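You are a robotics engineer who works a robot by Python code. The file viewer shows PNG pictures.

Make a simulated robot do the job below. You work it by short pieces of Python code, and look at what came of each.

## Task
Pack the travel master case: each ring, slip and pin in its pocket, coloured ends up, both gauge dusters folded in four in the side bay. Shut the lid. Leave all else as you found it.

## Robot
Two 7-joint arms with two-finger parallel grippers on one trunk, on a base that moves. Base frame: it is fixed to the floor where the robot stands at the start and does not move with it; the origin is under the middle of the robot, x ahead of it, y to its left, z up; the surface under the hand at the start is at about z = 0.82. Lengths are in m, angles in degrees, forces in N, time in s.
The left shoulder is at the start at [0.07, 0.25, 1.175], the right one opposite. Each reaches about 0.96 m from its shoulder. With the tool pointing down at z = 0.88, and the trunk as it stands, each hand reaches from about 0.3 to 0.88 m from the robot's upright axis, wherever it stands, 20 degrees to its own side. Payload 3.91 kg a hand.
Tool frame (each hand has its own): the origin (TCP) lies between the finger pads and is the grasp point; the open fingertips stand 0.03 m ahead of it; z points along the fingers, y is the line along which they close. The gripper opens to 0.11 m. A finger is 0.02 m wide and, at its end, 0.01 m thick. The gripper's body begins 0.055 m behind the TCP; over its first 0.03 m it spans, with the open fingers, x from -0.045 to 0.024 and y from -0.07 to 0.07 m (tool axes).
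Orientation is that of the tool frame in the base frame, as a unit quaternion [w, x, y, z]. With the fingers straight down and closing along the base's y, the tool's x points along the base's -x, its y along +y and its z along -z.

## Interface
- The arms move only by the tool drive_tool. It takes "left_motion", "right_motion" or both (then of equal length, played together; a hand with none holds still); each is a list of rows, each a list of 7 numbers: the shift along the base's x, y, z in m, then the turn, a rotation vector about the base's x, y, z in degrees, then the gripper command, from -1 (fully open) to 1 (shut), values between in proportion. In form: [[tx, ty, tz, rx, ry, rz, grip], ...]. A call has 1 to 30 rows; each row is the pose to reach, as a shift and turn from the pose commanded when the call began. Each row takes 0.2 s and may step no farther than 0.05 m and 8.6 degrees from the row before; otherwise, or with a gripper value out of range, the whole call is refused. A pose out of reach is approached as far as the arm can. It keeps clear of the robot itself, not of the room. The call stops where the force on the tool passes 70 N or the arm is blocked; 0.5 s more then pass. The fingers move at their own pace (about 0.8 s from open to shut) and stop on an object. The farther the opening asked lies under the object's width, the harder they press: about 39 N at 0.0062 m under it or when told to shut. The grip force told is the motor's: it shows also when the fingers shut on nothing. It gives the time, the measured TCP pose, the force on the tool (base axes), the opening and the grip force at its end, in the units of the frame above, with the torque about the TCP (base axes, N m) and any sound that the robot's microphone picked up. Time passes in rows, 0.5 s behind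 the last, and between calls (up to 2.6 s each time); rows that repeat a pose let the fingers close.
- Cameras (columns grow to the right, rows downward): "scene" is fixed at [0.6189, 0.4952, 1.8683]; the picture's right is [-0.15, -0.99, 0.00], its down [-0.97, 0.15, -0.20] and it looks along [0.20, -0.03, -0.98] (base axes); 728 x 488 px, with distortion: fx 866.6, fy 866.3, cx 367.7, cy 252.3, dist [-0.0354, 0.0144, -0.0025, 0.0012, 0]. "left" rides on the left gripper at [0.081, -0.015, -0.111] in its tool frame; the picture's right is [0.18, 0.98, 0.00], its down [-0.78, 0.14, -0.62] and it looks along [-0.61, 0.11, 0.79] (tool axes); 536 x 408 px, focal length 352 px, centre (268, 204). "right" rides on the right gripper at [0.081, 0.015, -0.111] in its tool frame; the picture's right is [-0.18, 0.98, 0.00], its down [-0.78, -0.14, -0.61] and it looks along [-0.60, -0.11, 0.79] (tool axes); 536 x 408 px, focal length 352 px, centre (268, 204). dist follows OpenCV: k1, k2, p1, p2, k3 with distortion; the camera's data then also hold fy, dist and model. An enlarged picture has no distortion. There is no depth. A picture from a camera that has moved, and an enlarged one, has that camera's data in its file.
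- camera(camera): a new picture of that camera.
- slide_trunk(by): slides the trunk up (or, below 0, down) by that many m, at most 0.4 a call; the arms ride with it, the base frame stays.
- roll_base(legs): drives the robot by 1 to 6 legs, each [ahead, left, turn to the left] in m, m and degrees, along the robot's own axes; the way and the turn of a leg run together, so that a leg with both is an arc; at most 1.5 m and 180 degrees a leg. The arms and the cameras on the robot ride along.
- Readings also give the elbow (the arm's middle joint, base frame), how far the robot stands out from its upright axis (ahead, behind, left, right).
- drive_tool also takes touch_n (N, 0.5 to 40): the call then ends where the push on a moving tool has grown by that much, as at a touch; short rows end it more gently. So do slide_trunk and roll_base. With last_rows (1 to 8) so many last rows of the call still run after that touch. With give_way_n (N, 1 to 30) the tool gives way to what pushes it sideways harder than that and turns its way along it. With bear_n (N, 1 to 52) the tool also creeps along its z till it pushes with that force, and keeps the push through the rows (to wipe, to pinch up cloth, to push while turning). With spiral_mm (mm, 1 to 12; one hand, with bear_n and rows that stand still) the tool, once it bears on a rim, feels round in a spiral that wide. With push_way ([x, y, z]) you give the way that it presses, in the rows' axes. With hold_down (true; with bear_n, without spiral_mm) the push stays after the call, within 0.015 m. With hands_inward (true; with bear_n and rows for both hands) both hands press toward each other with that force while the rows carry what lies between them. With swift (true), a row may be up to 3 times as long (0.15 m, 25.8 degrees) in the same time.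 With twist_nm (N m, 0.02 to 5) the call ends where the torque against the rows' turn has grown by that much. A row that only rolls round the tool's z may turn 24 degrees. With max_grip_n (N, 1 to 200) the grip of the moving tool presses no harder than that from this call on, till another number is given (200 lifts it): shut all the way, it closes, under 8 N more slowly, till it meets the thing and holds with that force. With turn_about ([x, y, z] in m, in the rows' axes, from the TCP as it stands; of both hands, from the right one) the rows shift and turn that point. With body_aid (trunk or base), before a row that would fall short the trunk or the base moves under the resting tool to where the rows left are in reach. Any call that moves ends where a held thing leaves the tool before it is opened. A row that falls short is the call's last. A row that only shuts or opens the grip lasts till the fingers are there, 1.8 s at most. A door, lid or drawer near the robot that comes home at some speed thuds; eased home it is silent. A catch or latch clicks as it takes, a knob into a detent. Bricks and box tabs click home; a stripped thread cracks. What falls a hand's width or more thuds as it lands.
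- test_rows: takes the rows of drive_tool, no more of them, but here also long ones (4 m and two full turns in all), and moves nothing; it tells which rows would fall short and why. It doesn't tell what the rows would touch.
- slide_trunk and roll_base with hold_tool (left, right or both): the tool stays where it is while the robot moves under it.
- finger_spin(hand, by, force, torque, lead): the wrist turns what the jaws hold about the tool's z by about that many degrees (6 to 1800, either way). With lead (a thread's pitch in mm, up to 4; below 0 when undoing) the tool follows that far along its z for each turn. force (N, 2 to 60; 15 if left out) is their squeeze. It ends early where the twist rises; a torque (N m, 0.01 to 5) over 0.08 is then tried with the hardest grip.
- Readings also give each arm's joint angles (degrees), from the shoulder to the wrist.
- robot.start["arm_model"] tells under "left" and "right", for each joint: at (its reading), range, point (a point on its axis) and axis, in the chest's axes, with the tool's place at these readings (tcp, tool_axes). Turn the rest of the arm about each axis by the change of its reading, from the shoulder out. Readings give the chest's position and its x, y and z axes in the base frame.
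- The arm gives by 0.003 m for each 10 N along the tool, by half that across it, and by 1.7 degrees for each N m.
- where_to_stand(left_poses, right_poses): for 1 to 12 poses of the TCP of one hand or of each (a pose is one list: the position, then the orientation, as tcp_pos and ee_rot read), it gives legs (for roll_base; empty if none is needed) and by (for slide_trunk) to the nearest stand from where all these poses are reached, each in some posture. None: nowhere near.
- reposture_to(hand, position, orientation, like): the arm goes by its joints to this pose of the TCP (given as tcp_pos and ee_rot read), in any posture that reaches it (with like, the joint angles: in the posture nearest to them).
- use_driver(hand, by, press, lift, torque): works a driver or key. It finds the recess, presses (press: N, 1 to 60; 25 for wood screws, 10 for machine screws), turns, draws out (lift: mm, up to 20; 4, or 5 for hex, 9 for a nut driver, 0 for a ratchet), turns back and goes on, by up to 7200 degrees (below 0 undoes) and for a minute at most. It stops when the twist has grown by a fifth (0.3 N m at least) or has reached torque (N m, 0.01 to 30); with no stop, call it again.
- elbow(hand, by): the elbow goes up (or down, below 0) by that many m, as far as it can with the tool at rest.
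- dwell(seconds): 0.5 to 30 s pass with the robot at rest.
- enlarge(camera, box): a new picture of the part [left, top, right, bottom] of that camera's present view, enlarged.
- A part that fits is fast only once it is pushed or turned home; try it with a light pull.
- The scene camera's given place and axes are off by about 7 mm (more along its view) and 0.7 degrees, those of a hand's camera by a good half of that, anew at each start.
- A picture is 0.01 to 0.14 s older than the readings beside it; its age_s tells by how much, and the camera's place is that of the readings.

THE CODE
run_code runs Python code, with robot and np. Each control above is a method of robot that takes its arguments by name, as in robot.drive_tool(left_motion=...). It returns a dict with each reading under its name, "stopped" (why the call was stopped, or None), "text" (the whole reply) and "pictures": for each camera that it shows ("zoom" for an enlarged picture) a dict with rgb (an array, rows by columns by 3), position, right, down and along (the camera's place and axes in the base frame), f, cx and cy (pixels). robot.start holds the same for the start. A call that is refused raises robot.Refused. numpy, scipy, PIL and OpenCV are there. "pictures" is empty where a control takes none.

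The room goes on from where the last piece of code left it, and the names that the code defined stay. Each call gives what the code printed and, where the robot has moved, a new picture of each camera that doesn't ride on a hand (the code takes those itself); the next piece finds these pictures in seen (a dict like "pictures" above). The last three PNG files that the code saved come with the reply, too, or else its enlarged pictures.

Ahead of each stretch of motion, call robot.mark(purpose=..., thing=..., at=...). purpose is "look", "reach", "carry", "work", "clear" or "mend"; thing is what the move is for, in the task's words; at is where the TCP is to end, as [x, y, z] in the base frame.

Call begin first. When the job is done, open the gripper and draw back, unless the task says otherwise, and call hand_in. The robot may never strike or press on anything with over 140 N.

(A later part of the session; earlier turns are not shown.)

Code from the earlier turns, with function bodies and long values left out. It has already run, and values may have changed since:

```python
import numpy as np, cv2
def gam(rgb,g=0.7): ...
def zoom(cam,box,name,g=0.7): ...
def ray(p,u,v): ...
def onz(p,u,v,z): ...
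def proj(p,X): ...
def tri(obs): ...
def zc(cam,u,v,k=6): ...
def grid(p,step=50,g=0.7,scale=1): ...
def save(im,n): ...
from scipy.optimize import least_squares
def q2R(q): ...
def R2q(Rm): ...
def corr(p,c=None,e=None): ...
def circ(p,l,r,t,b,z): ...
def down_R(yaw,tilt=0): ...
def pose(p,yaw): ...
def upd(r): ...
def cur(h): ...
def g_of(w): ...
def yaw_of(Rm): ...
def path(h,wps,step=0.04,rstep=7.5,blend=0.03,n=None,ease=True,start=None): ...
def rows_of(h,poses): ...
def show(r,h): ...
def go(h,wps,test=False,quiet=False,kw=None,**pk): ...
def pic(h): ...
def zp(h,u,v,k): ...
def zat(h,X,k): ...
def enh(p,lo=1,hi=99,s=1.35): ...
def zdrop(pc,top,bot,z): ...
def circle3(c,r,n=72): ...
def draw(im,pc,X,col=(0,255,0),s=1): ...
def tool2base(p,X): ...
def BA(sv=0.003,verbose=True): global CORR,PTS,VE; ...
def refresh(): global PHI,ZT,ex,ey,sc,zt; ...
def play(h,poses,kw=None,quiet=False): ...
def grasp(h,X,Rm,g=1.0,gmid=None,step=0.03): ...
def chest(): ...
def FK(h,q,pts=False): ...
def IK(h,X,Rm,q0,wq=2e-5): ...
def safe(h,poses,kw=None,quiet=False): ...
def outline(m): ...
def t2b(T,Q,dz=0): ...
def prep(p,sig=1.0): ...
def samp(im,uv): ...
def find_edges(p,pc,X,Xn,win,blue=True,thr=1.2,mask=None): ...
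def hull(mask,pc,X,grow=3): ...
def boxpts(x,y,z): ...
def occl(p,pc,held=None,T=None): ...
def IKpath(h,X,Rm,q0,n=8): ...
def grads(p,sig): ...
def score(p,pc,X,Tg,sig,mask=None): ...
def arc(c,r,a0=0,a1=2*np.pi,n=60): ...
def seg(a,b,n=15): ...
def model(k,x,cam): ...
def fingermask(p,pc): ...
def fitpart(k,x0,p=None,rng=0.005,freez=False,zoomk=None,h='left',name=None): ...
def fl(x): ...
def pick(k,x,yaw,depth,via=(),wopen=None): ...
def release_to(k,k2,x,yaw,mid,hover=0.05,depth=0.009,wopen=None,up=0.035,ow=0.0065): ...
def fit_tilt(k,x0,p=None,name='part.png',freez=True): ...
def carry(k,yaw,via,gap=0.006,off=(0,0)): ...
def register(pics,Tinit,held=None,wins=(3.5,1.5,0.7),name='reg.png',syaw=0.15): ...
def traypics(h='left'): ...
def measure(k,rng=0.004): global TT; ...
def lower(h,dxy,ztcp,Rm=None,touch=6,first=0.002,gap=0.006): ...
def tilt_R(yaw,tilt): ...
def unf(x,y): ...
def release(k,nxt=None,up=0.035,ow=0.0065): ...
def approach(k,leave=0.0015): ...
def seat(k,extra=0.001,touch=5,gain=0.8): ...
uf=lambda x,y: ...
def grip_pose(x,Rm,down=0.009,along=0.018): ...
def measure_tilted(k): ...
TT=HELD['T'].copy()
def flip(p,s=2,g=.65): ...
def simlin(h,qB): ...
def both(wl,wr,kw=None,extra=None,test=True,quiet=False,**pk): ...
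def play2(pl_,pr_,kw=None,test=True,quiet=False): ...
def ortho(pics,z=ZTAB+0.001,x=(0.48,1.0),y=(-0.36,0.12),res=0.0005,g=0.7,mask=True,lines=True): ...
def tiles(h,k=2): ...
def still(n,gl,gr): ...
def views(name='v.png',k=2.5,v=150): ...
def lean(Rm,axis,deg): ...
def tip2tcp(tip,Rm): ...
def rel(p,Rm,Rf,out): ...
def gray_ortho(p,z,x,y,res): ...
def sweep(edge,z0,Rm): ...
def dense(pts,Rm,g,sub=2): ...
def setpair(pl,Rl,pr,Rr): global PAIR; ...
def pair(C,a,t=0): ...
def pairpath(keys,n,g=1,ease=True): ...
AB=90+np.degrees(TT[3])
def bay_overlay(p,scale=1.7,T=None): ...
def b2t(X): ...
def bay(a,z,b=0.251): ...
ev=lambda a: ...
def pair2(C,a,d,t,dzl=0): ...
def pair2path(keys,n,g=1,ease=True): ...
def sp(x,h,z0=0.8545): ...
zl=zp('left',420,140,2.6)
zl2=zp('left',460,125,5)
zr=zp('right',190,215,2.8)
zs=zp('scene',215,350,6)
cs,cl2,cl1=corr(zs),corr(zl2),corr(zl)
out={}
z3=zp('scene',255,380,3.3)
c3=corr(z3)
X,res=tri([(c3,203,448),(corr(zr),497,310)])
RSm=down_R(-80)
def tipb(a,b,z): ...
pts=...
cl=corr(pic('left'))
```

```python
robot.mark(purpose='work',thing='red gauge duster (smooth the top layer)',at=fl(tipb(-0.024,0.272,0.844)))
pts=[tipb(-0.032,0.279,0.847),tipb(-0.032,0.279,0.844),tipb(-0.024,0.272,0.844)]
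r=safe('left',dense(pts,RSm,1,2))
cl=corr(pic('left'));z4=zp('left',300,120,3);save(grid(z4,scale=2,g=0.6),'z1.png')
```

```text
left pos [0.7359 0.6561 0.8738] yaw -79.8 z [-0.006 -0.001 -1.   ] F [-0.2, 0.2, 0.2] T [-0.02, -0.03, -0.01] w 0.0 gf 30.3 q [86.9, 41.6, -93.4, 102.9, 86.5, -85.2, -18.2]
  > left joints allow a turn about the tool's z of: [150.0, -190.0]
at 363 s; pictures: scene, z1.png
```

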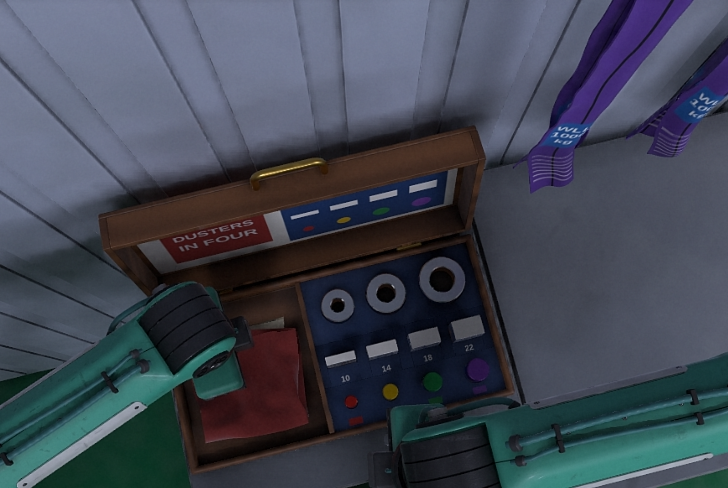

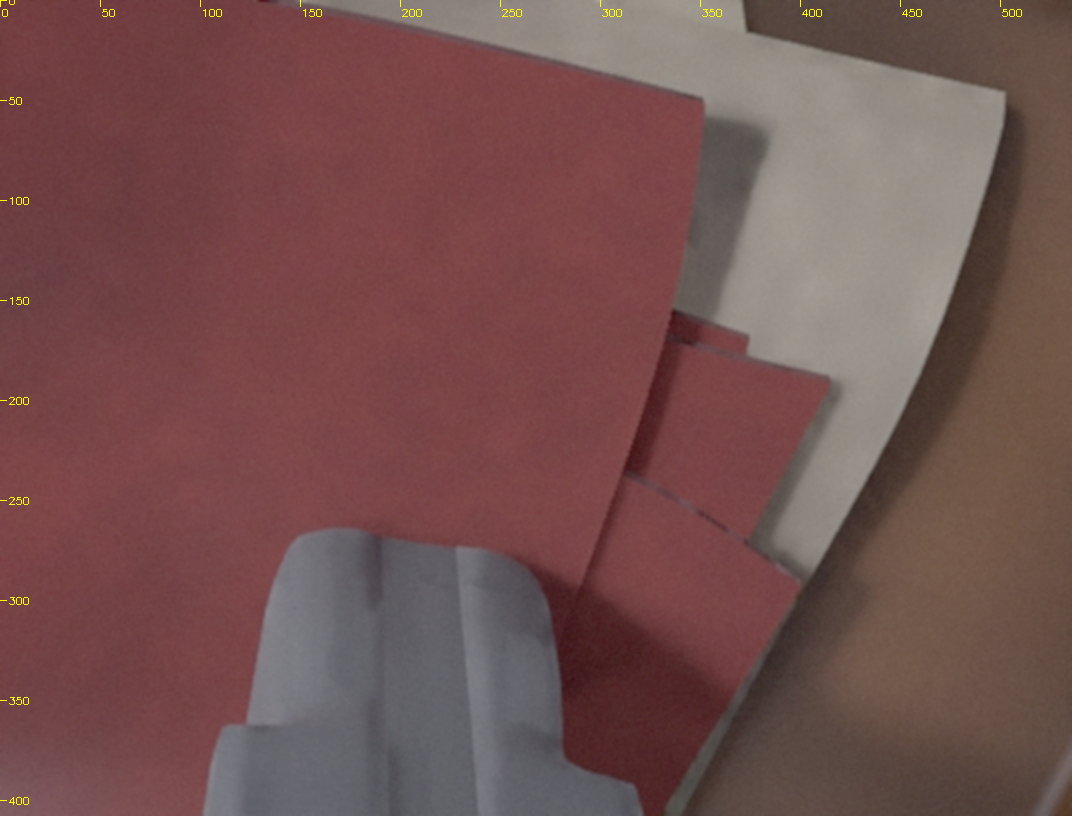

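```python
c4=corr(z4)
P={'B':onz(c4,352,49,0.843),'D':onz(c4,415,189,0.839),'C':onz(c4,400,292,0.841),'A':onz(c4,374,168,0.837),'beige':onz(c4,503,46,0.8312)}
for k,v in P.items(): print(k,b2t(v)[0],np.linalg.norm(v-P['B']).round(4))
print(b2t([onz(c4,352,49,z) for z in(0.84,0.846)]))
save(np.hstack([grid(pic('left'),scale=1.7,g=0.6),grid(zp('right',190,215,2.8),scale=1.7,g=0.55)]),'z1.png')
```

```text
B [-0.0153  0.3168  0.843 ] 0.0
D [0.0013 0.2992 0.839 ] 0.0245
C [0.0047 0.2838 0.841 ] 0.0387
A [-0.005  0.3    0.837] 0.0205
beige [0.0078 0.3194 0.8312] 0.0261
[[-0.0146  0.316   0.84  ]
 [-0.016   0.3175  0.846 ]]
at 363 s; pictures: z1.png
```

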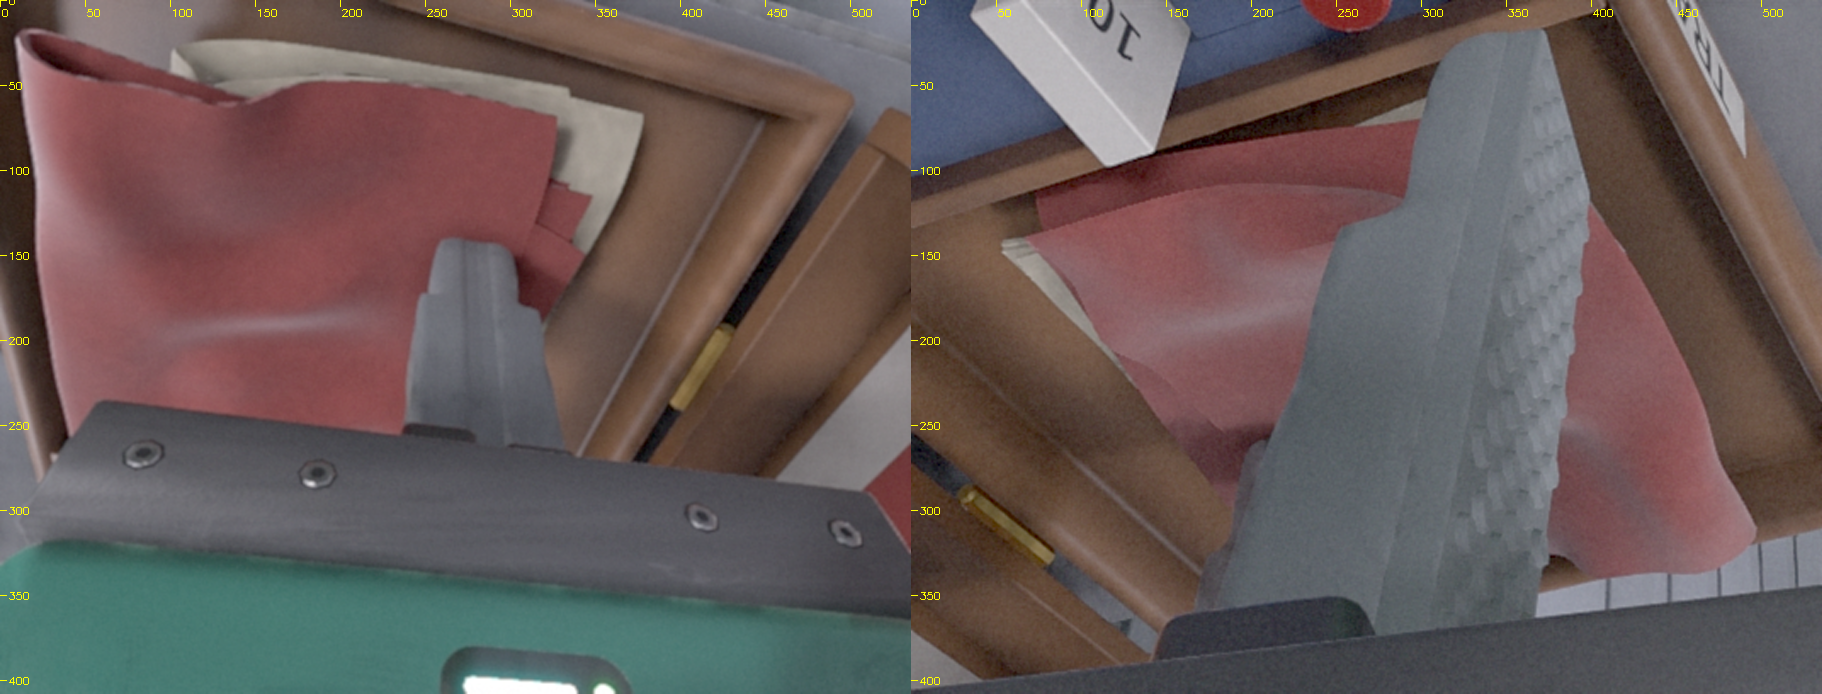

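```python
robot.mark(purpose='work',thing='red gauge duster (smooth the top layer)',at=fl(tipb(-0.022,0.262,0.8418)))
pts=[tipb(-0.024,0.272,0.844),tipb(-0.024,0.272,0.8418),tipb(-0.022,0.262,0.8418)]
r=safe('left',dense(pts,RSm,1,2))
z4=zp('left',300,100,3);save(np.hstack([grid(z4,scale=1.7,g=0.6),grid(zp('right',190,215,2.8),scale=1.7,g=0.55)]),'z1.png')
```

```text
left pos [0.7391 0.645  0.8719] yaw -80.3 z [ 0.004 -0.001 -1.   ] F [-0.3, 0.3, 0.7] T [0.03, -0.04, 0.0] w 0.0 gf 30.6 q [86.6, 40.1, -93.3, 102.3, 85.9, -84.9, -17.8]
  > left joints allow a turn about the tool's z of: [150.0, -190.0]
at 364 s; pictures: scene, z1.png
```

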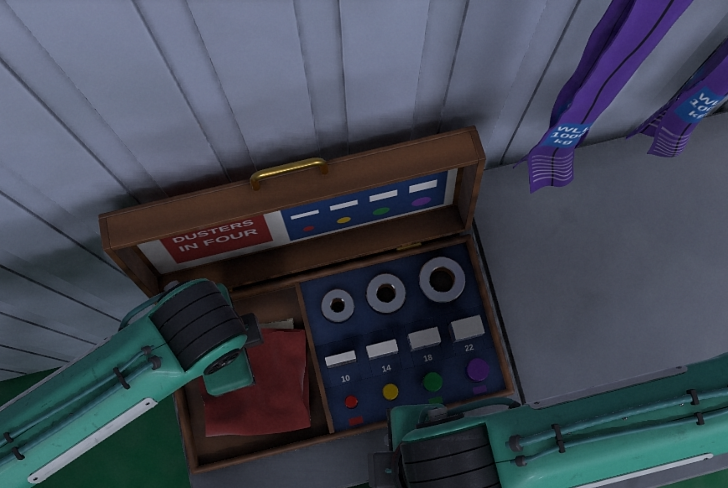

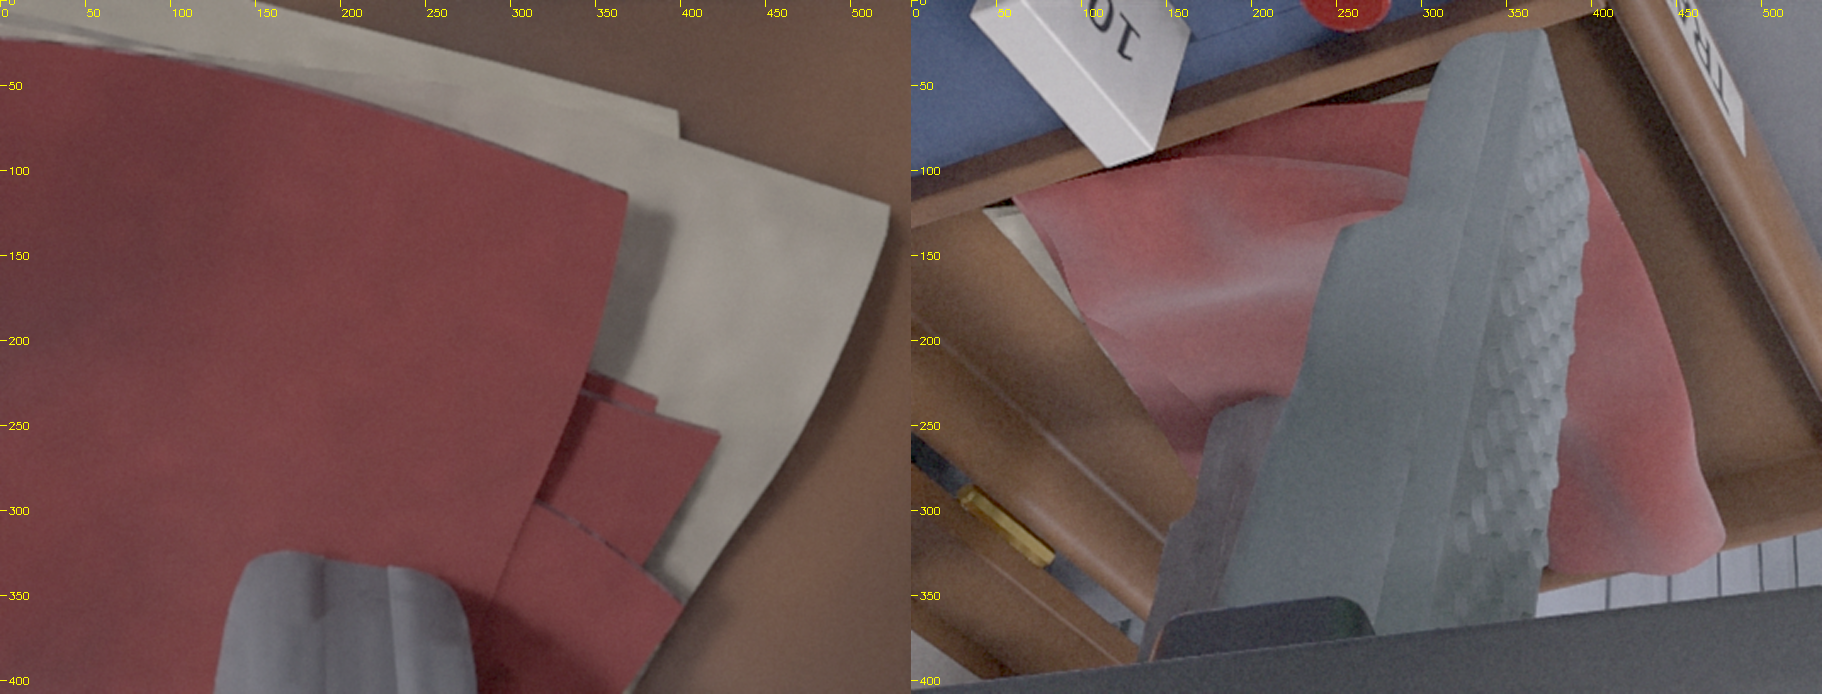

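```python
robot.mark(purpose='mend',thing='gauge dusters (back to the middle of the side bay)',at=fl(tipb(-0.023,0.271,0.8418)))
r=safe('left',dense([tipb(-0.022,0.262,0.8418),tipb(-0.023,0.271,0.8418)],RSm,1,2)+[(tipb(-0.023,0.271,0.8418),RSm,1)],quiet=True)
TLp=np.array([0.56,0.74,0.99])
robot.mark(purpose='clear',thing='gauge dusters',at=fl(TLp))
r=safe('left',path('left',[(tipb(-0.026,0.272,0.89),RSm,1,0.02),(TLp,tilt_R(-70,5),g_of(0.05))]))
z3=zp('scene',255,380,3.3);save(bay_overlay(z3,1.5),'s.png')
save(grid(zp('scene',292,172,6),scale=1.6,g=0.7),'z1.png')
```

```text
left pos [0.5596 0.7402 0.9889] yaw -70.1 z [ 0.028 -0.075 -0.997] F [-0.3, 0.0, 0.1] T [0.02, -0.06, 0.0] w 0.0503 gf 0.1 q [97.8, 68.5, -85.6, 135.2, 100.3, -91.5, -2.6]
  > left joints allow a turn about the tool's z of: [170.0, -170.0]
at 367 s; pictures: scene, s.png, z1.png
```

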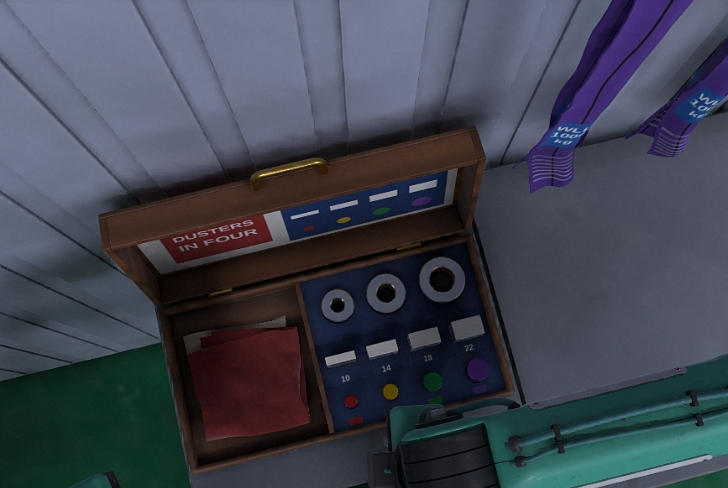

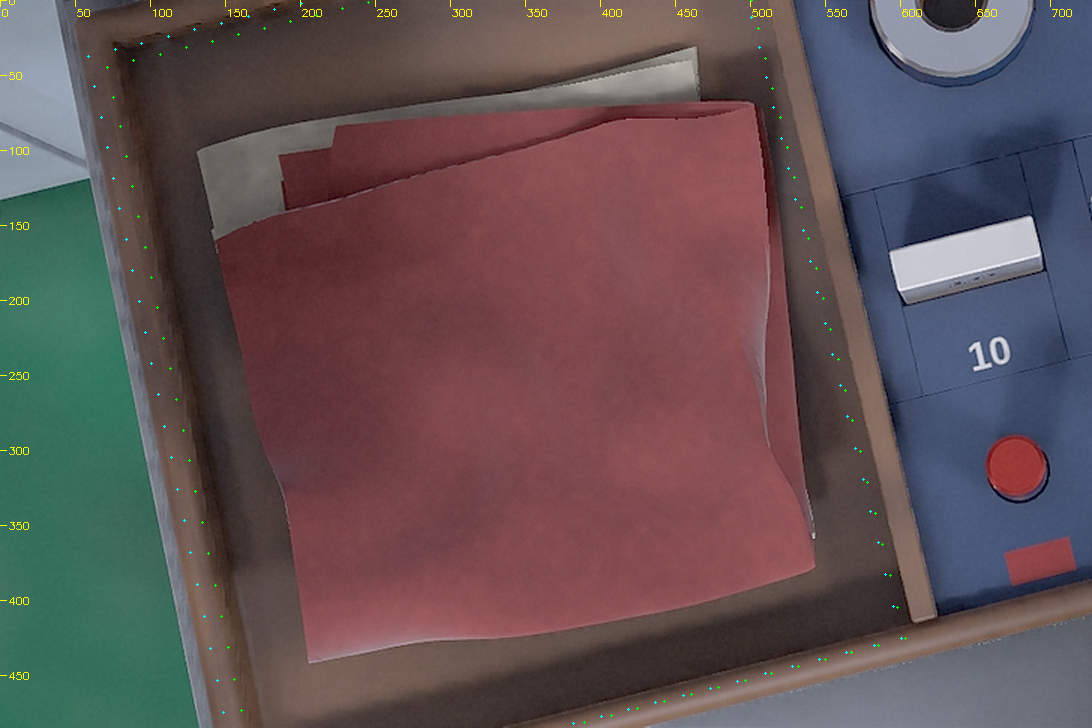

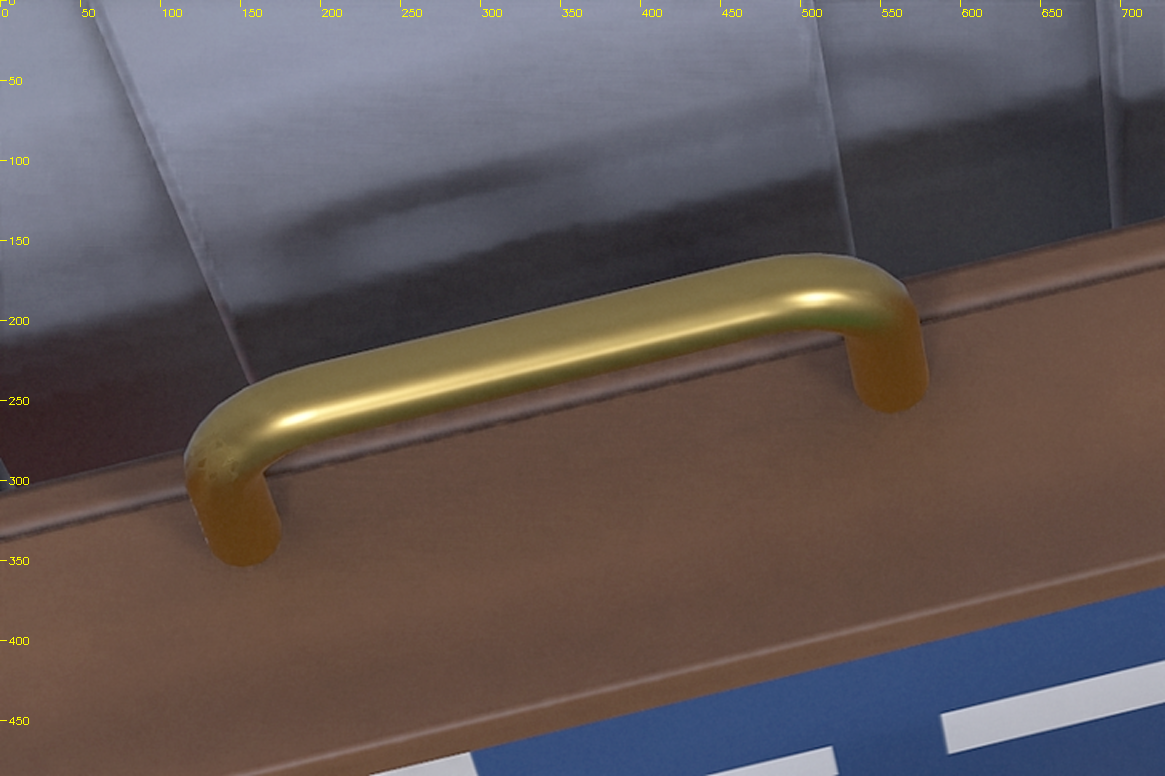

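```python
zh=zp('scene',292,172,6);ch=corr(zh)
print(b2t([[0.836,0.419,0.855],[0.8115,0.652,0.855],[0.871,0.347,1.053],[0.832,0.7315,1.052],[0.61,0.707,0.849],[0.647,0.325,0.849]]))
for z in(1.045,1.05): print('leg bases',b2t([onz(ch,152,333,z),onz(ch,556,238,z)]))
for z in(1.065,1.07,1.075): print('bar',b2t([onz(ch,200,251,z),onz(ch,490,185,z)]))
print('wall back edge',b2t([onz(ch,350,222,1.045)]),'rim edge',b2t([onz(ch,400,436,1.0525)]))
sc=pic('scene');print('wall foot at bench',b2t([onz(corr(sc),490,168,0.82),onz(corr(sc),600,145,0.82)]))
save(np.hstack([grid(pic('left'),scale=1.7,g=0.6),grid(pic('right'),scale=1.7,g=0.55)]),'z1.png')
save(np.hstack([grid(zp('scene',465,200,5),scale=1.3,g=0.6),grid(zp('scene',140,265,5),scale=1.3,g=0.6)]),'z2.png')
```

```text
[[ 0.05    0.0263  0.855 ]
 [ 0.0504  0.2606  0.855 ]
 [ 0.0772 -0.049   1.053 ]
 [ 0.0793  0.3374  1.052 ]
 [-0.1441  0.3367  0.849 ]
 [-0.1479 -0.0471  0.849 ]]
leg bases [[0.1082 0.1769 1.045 ]
 [0.1075 0.1067 1.045 ]]
leg bases [[0.1066 0.1766 1.05  ]
 [0.1059 0.1069 1.05  ]]
bar [[0.1136 0.1649 1.065 ]
 [0.1128 0.1157 1.065 ]]
bar [[0.112  0.1646 1.07  ]
 [0.1112 0.1158 1.07  ]]
bar [[0.1103 0.1644 1.075 ]
 [0.1095 0.1158 1.075 ]]
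wall back edge [[0.1189 0.14   1.045 ]] rim edge [[0.0781 0.1403 1.0525]]
wall foot at bench [[ 0.1305 -0.1045  0.82  ]
 [ 0.1251 -0.25    0.82  ]]
at 367 s; pictures: z1.png, z2.png
```

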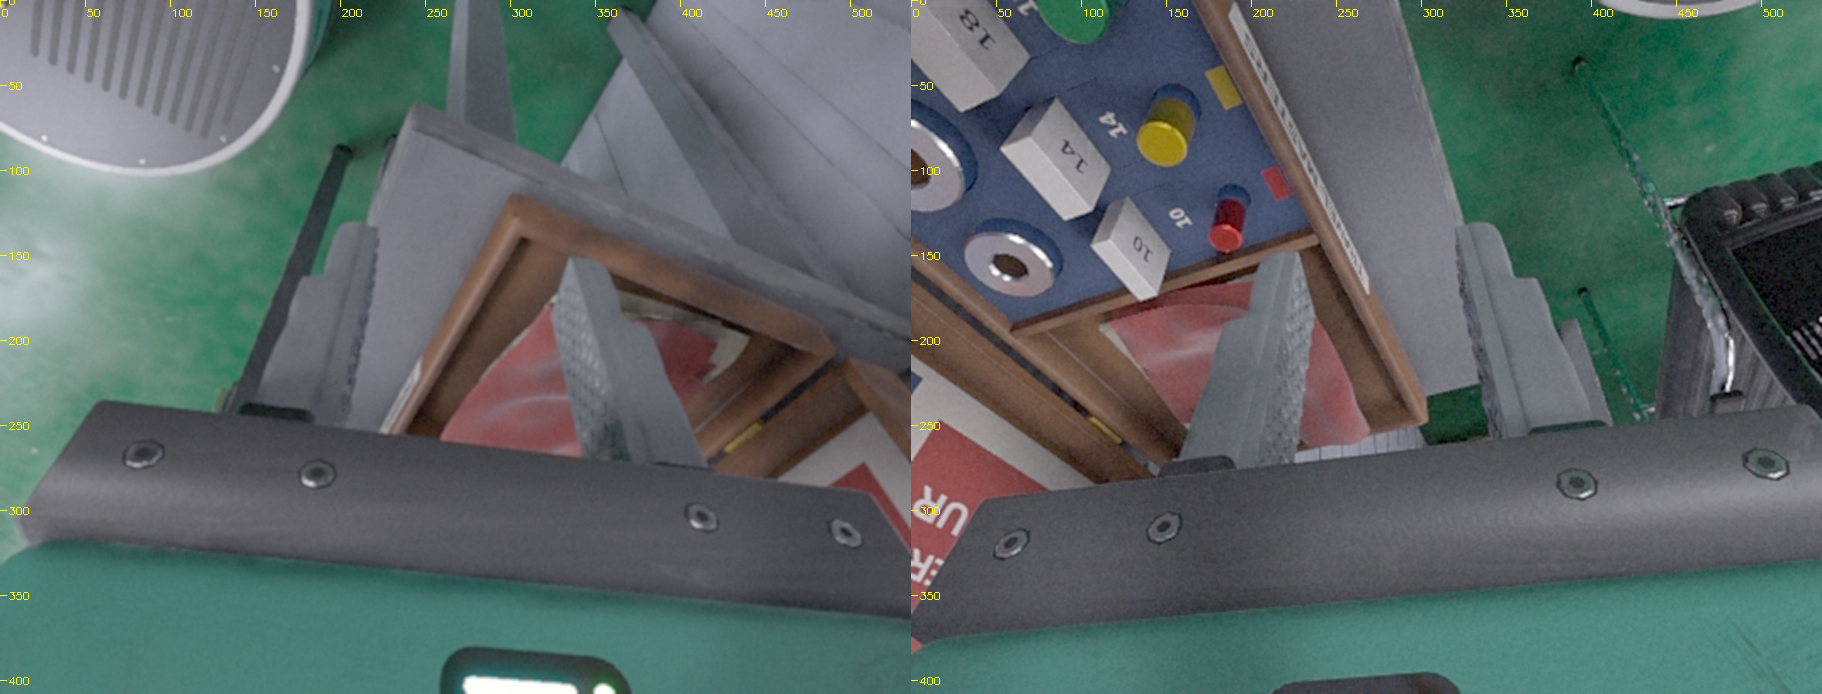

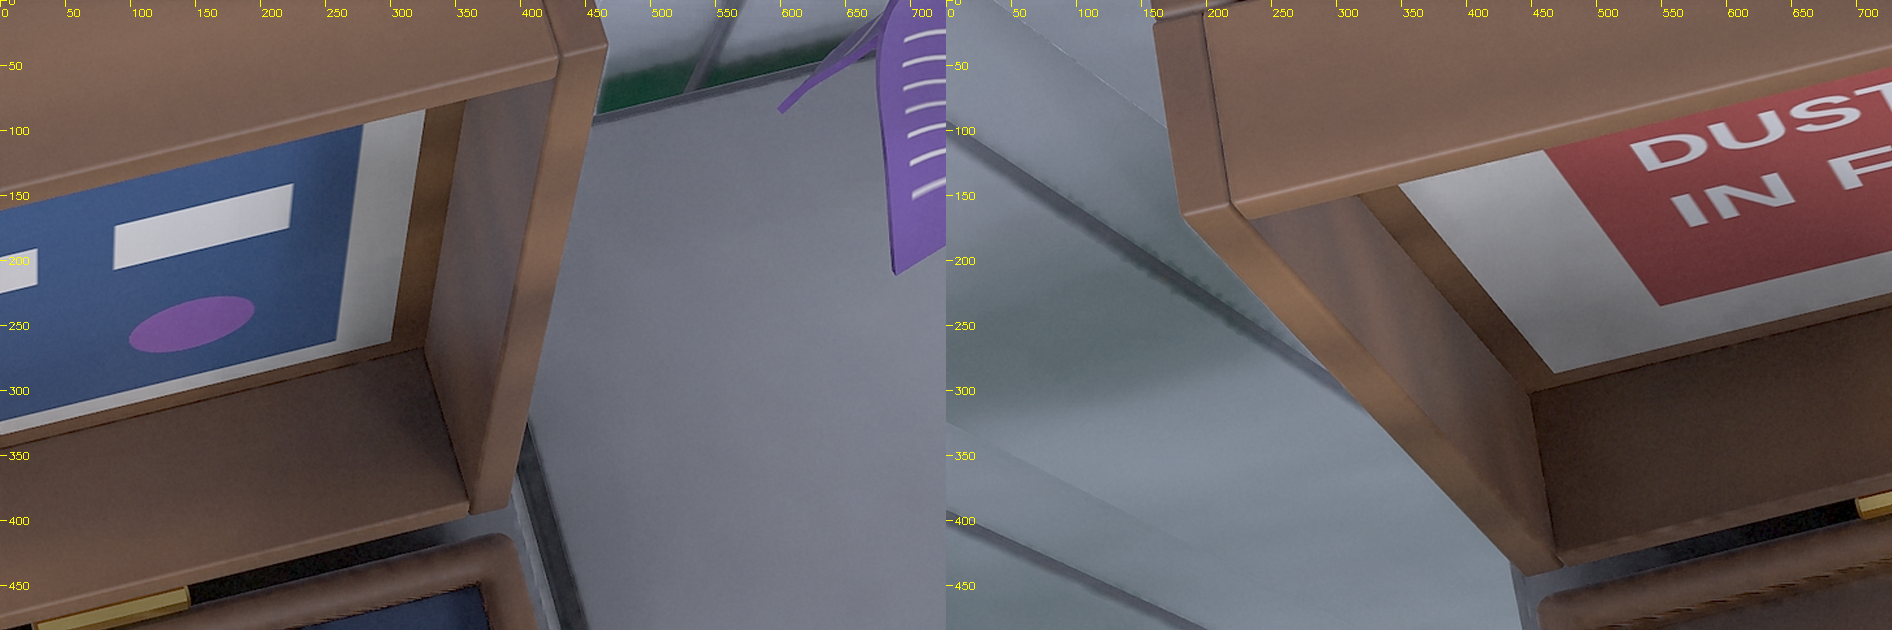

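```python
eA=np.array([np.cos(TT[3]),np.sin(TT[3]),0]);eB=np.array([-eA[1],eA[0],0])
def Rlid(t): return lean(down_R(AB),-eB,t)
BH=0.1417
bar0=bay(0.111,1.070,BH);R15=Rlid(15);print(R15[:,2])
hov=bar0-(0.021+0.045)*R15[:,2];g3=g_of(0.03)
robot.mark(purpose='reach',thing='lid handle',at=fl(bar0-0.021*R15[:,2]))
r=safe('right',path('right',[(np.array([0.68,0.495,1.105]),Rlid(12),g3),(hov,R15,g3)]))
zr=zat('right',bar0,2.5)
save(np.hstack([grid(pic('right'),scale=1.7,g=0.55),grid(zr,scale=1.7,g=0.55)]),'z1.png')
```

```text
[ 0.2574  0.0275 -0.9659]
right pos [0.868  0.5381 1.1336] yaw 96.0 z [ 0.257  0.028 -0.966] F [0.2, -0.1, -0.1] T [0.01, 0.01, -0.01] w 0.0298 gf 0.0 q [108.9, 1.0, -89.6, 57.5, 93.9, -91.1, -39.3]
  > right joints allow a turn about the tool's z of: [210.0, -130.0]
at 370 s; pictures: scene, z1.png
```

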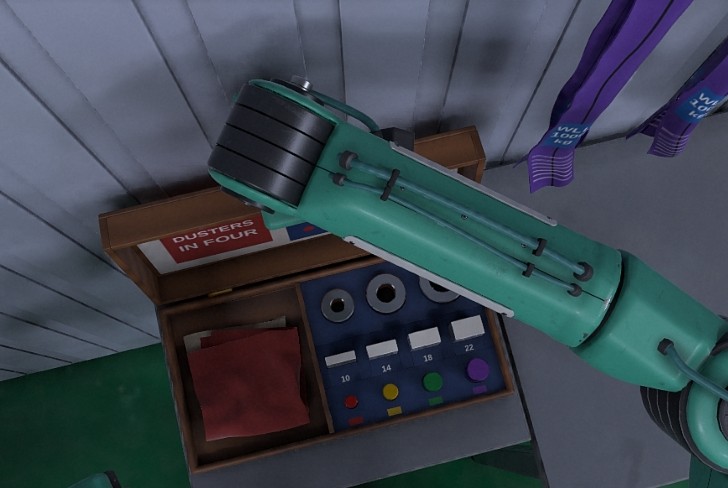

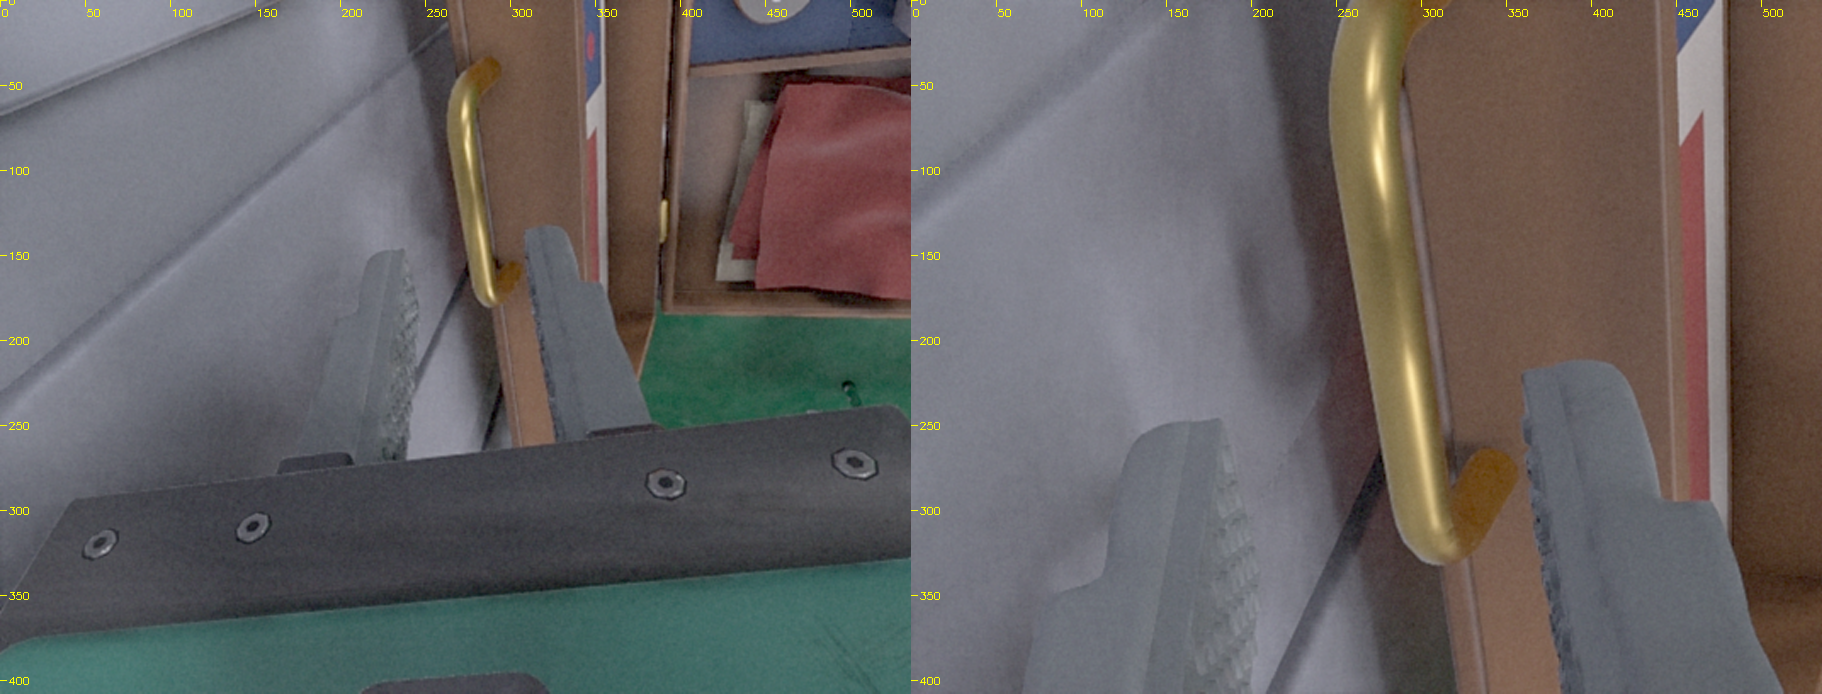

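```python
pr0=pic('right');c0=corr(pr0);cz=corr(zr)
def hpts(x,phi=np.radians(8)):
    a0,z0,b0,h=x[:4];r=0.009;u=np.array([np.sin(phi),np.cos(phi)])
    S=[(-0.035,t) for t in np.linspace(0,h-r,8)]+[(-0.035+r-r*np.cos(t),h-r+r*np.sin(t)) for t in np.linspace(0,np.pi/2,10)]+[(t,h) for t in np.linspace(-0.035+r,0,15)]
    S=S+[(-s,t) for s,t in S[::-1]]
    return np.array([bay(a0+u[0]*t,z0+u[1]*t,b0+s) for s,t in S])
def dcurve(uv,p):
    a,b=uv[:-1],uv[1:];d=b-a;t=np.clip(((p-a)*d).sum(1)/((d*d).sum(1)+1e-9),0,1);return np.linalg.norm(a+d*t[:,None]-p,axis=1).min()
def f(x):
    P=hpts(x);r=[]
    r+=list((proj(cz,P[-1])[0]-[342,277])/2.5)+list(proj(c0,P[0])[0]-[287,40])
    uv=proj(cz,P)
    for p in[(268,80),(281,180),(299,290),(314,318),(270,35),(330,298)]: r.append(dcurve(uv,np.array(p))/2.5)
    Ps=P+x[4]*eA+x[5]*eB;uv=proj(ch,Ps)
    r+=list((uv[0]-[556,238])/4)+list((uv[-1]-[152,333])/4)
    for p in[(200,251),(490,185),(350,217),(141,284),(548,196)]: r.append(dcurve(uv,np.array(p))/4)
    return np.r_[r,x[4]/0.003,x[5]/0.003]
s=least_squares(f,[0.107,1.048,0.1417,0.02,0,0],x_scale=0.001);print(s.x.round(4),s.fun.round(1))
P=hpts(s.x);print('bar',b2t(P[32]))
im=grid(pr0,scale=2,g=0.55)
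for u,v in proj(c0,P): cv2.circle(im,(int(u*2),int(v*2)),1,(0,255,0),-1)
for a_,z_,col in[(0.050,0.855,(0,255,255)),(0.078,1.0525,(255,0,255))]:
    for u,v in proj(c0,[bay(a_,z_,b) for b in np.linspace(0.0,0.337,30)]): cv2.circle(im,(int(u*2),int(v*2)),1,col,-1)
save(im,'z1.png')
# hinge from the left camera and the scene camera
zl=zp('left',445,245,5);zs=zp('scene',220,293,6)
A_=grid(zs,scale=1.3,g=0.55);B_=grid(zl,scale=1.6,g=0.55);h_=min(A_.shape[0],B_.shape[0]);save(np.hstack([A_[:h_],B_[:h_]]),'z2.png')
```

```text
[0.1027 1.0469 0.1393 0.0252 0.0046 0.0023] [ 1.  -0.4 -0.4  1.   0.6  1.   1.3  0.   2.2  0.3  0.1 -0.5  0.3  0.4  0.8  0.3  0.2  0.4  0.1  1.5  0.8]
bar [[0.1062 0.1393 1.0719]]
at 370 s; pictures: z1.png, z2.png
```

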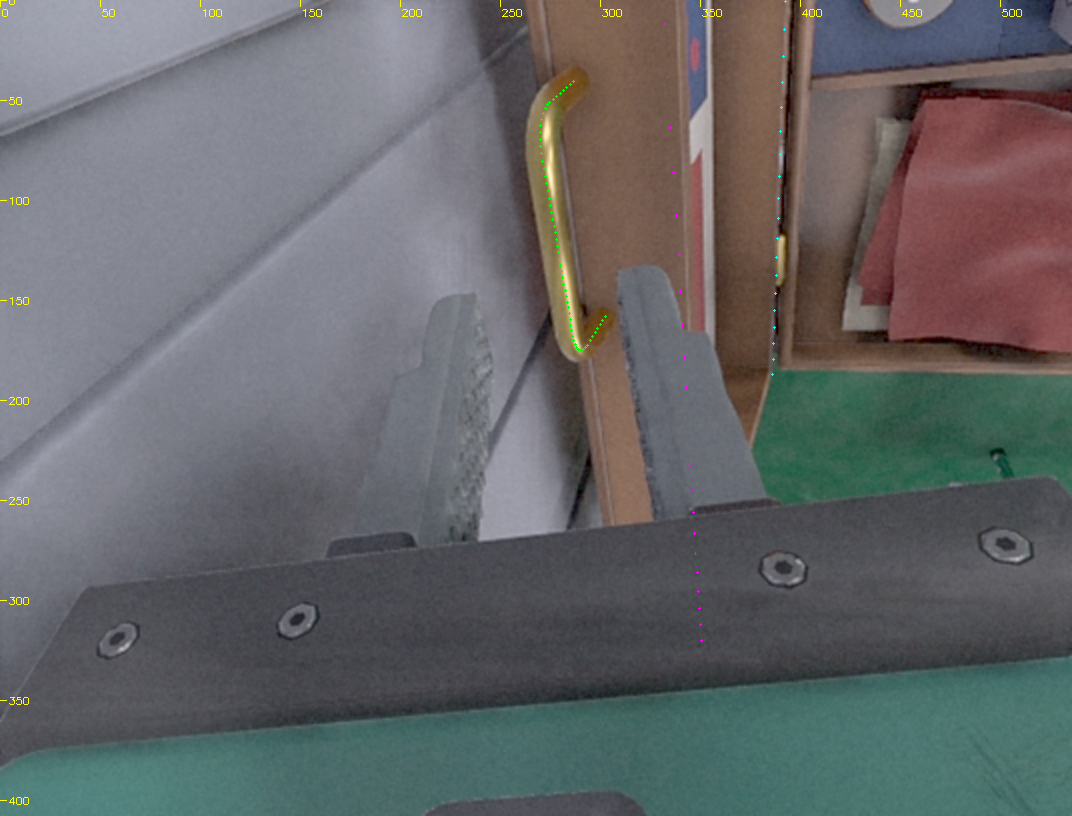

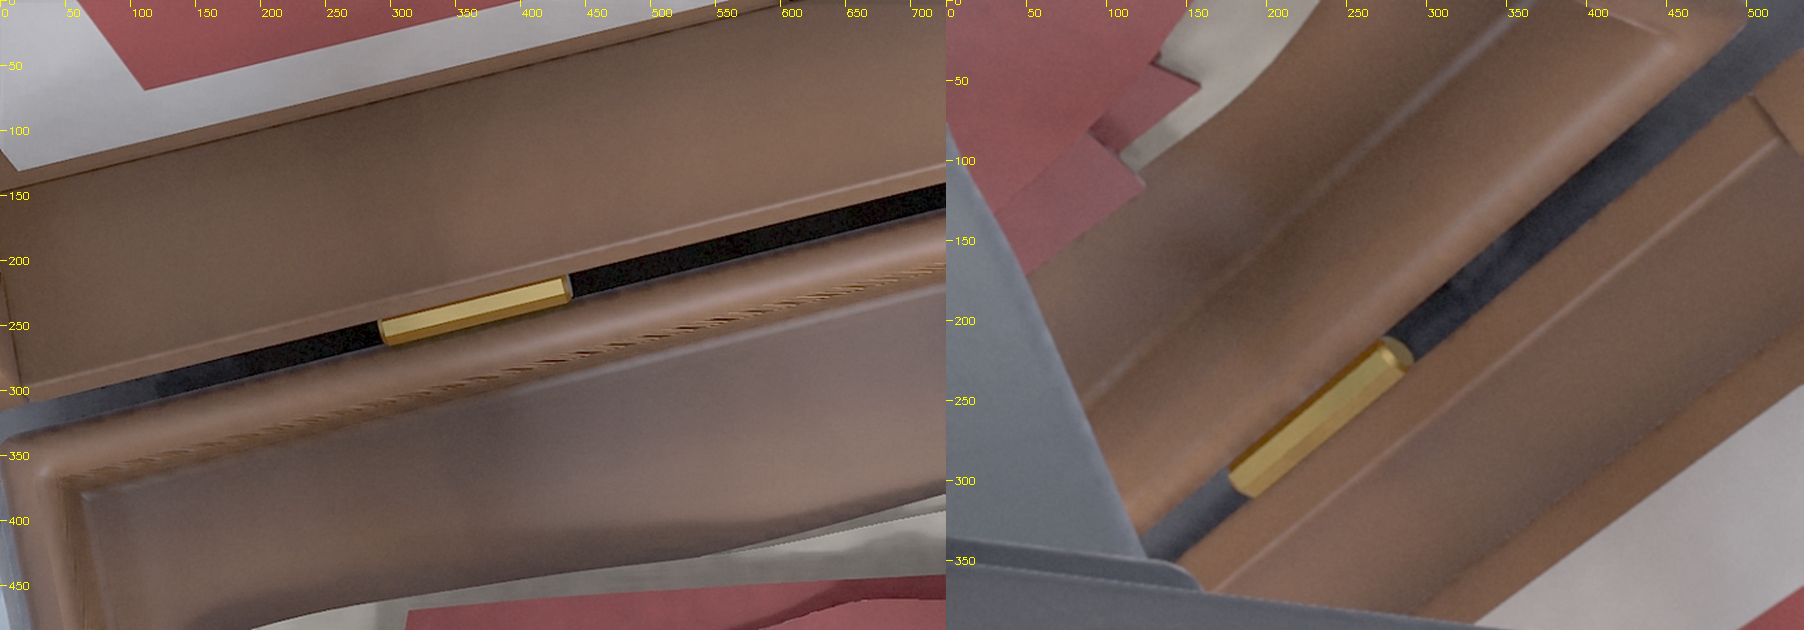

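```python
for s_,l_ in[((293,256),(281,221)),((438,220),(186,301))]:
    X,res=tri([(corr(zs),*s_),(corr(zl),*l_)]);print(b2t(X),np.round(res,4))
print(b2t([onz(c0,390,130,z) for z in(0.85,0.853)]))
HG=np.array([0.0485,0.8515]);BAR=np.array([0.1062,1.0719]);BH=0.1393
def barpos(dth):
    v=BAR-HG;c,s_=np.cos(np.radians(dth)),np.sin(np.radians(dth));w=HG+[c*v[0]-s_*v[1],s_*v[0]+c*v[1]];return bay(w[0],w[1],BH)
def lidpose(dth,dep=0.011):
    t=np.interp(dth,[0,25,100],[15,22,72]);Rm=Rlid(t);return barpos(dth)-(0.03-dep)*Rm[:,2],Rm
print(np.linalg.norm(BAR-HG),b2t(barpos(98)))
gc=g_of(0.015)
P0,R0_=lidpose(0)
arc=[(*lidpose(d),gc) for d in np.linspace(0,98,20)]
print(robot.test_rows(right_motion=rows_of('right',arc))['text'])
for d in(0,30,60,80,98):
    P,Rm=lidpose(d);W=b2t(boxpts([-.045,.024],[-.07,.07],[-.055,-.11])@Rm.T+P);print(d,b2t(P),'body a',W[:,0].min(),W[:,0].max(),'zmin',W[:,2].min())
```

```text
[[0.0521 0.2741 0.85  ]] [0.0008 0.0008]
[[0.0523 0.2442 0.8498]] [0.0003 0.0003]
[[0.0481 0.2599 0.85  ]
 [0.0482 0.2583 0.853 ]]
0.22782767610630633 [[-0.1778  0.1393  0.878 ]]
every row is in reach
0 [[0.1013 0.1393 1.0903]] body a 0.0052 0.1547 zmin 1.1253
30 [[-0.0199  0.1393  1.0884]] body a -0.1302 0.0199 zmin 1.1082
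60 [[-0.127   0.1393  1.025 ]] body a -0.2545 -0.1169 zmin 1.0139
80 [[-0.1748  0.1393  0.9565]] body a -0.3051 -0.1853 zmin 0.9253
98 [[-0.1957  0.1393  0.8843]] body a -0.3227 -0.2244 zmin 0.8364
at 370 s; pictures: scene
```

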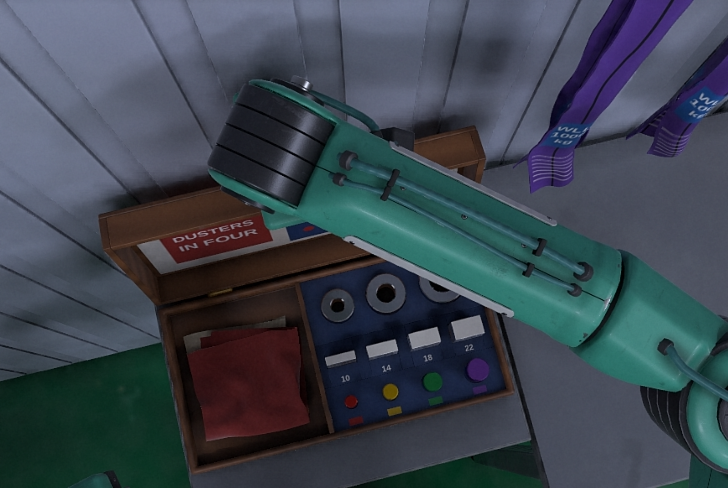

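```python
HG=np.array([0.048,0.850])
def lidpose(dth,dep=0.011):
    t=np.interp(dth,[0,25,100],[15,22,66]);Rm=Rlid(t);return barpos(dth)-(0.03-dep)*Rm[:,2],Rm
P0,R0_=lidpose(0)
robot.mark(purpose='reach',thing='lid handle',at=fl(P0))
r=safe('right',path('right',[(P0-0.02*R0_[:,2],R0_,g3,0.018),(P0,R0_,g_of(0.02),0.012)])+[(P0,R0_,gc)])
z0=grid(zp('right',275,150,2.5),scale=1.7,g=0.55)
robot.mark(purpose='work',thing='lid (shut it)',at=fl(lidpose(98)[0]))
r=safe('right',[(*lidpose(d),gc) for d in(1.5,4,7.5,11,14,16)])
save(np.hstack([z0,grid(zp('right',275,150,2.5),scale=1.7,g=0.55)]),'z1.png')
```

```text
right pos [0.8743 0.537  1.0905] yaw 96.1 z [ 0.262  0.025 -0.965] F [-2.8, -0.3, 1.8] T [-0.03, -0.25, -0.09] w 0.0148 gf 0.0 q [106.1, 1.7, -91.8, 59.6, 92.3, -87.4, -38.0]
  > right joints allow a turn about the tool's z of: [210.0, -130.0]
right pos [0.8106 0.5301 1.0972] yaw 95.9 z [ 0.328  0.034 -0.944] F [0.3, 0.0, -0.1] T [0.0, 0.03, 0.01] w 0.0148 gf 0.1 q [108.8, 8.6, -91.7, 78.9, 90.5, -86.2, -25.2]
  > right joints allow a turn about the tool's z of: [200.0, -140.0]
at 373 s; pictures: scene, z1.png
```

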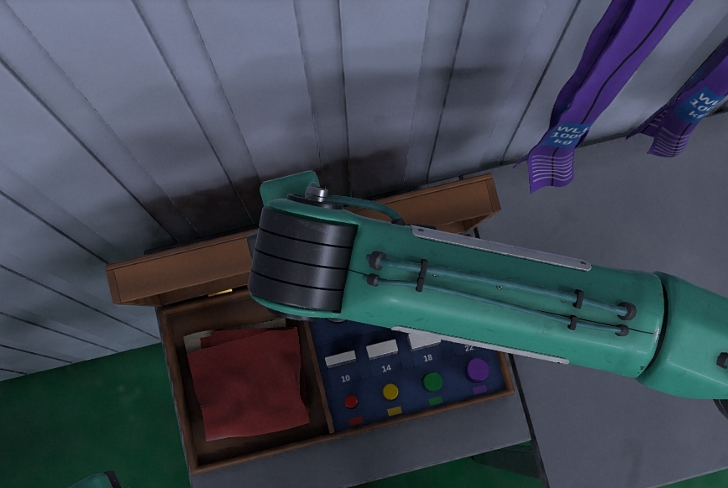

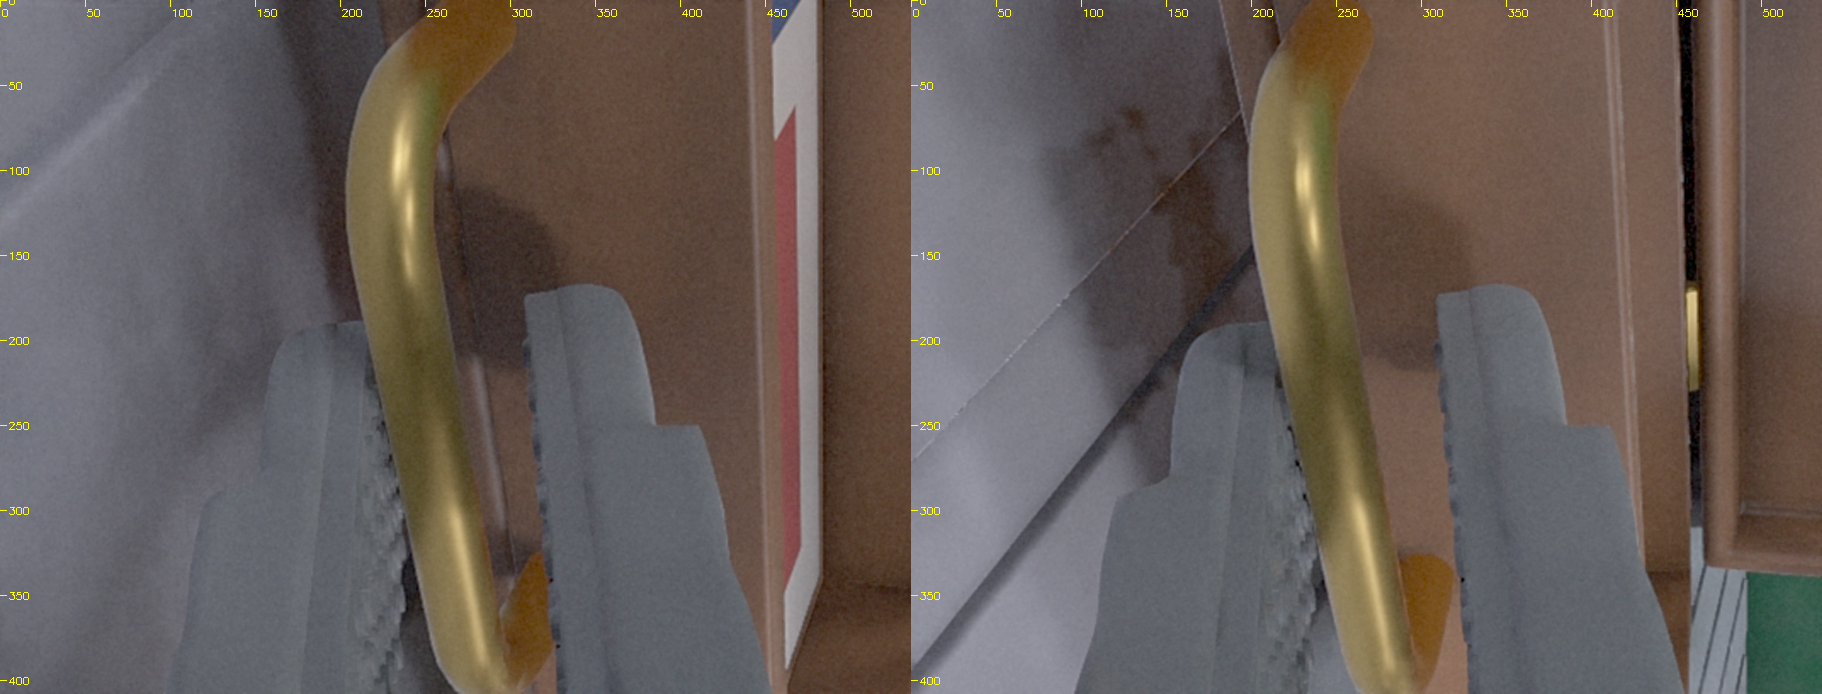

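```python
ds=[18,22,28,35,42,49,56,63,70,76,81,85,88,90]
r=safe('right',[(*lidpose(d),gc) for d in ds])
save(np.hstack([grid(zp('right',275,150,2),scale=1.7,g=0.55),grid(pic('left'),scale=1.7,g=0.55)]),'z1.png')
```

```text
right pos [0.5843 0.5053 0.9173] yaw 96.2 z [ 0.863  0.093 -0.497] F [-0.5, -0.1, -0.7] T [-0.04, 0.08, 0.0] w 0.0148 gf 0.6 q [102.3, 0.7, -117.9, 133.3, 33.7, -102.2, 43.3]
  > right joints allow a turn about the tool's z of: [160.0, -100.0]
at 376 s; pictures: scene, z1.png
```

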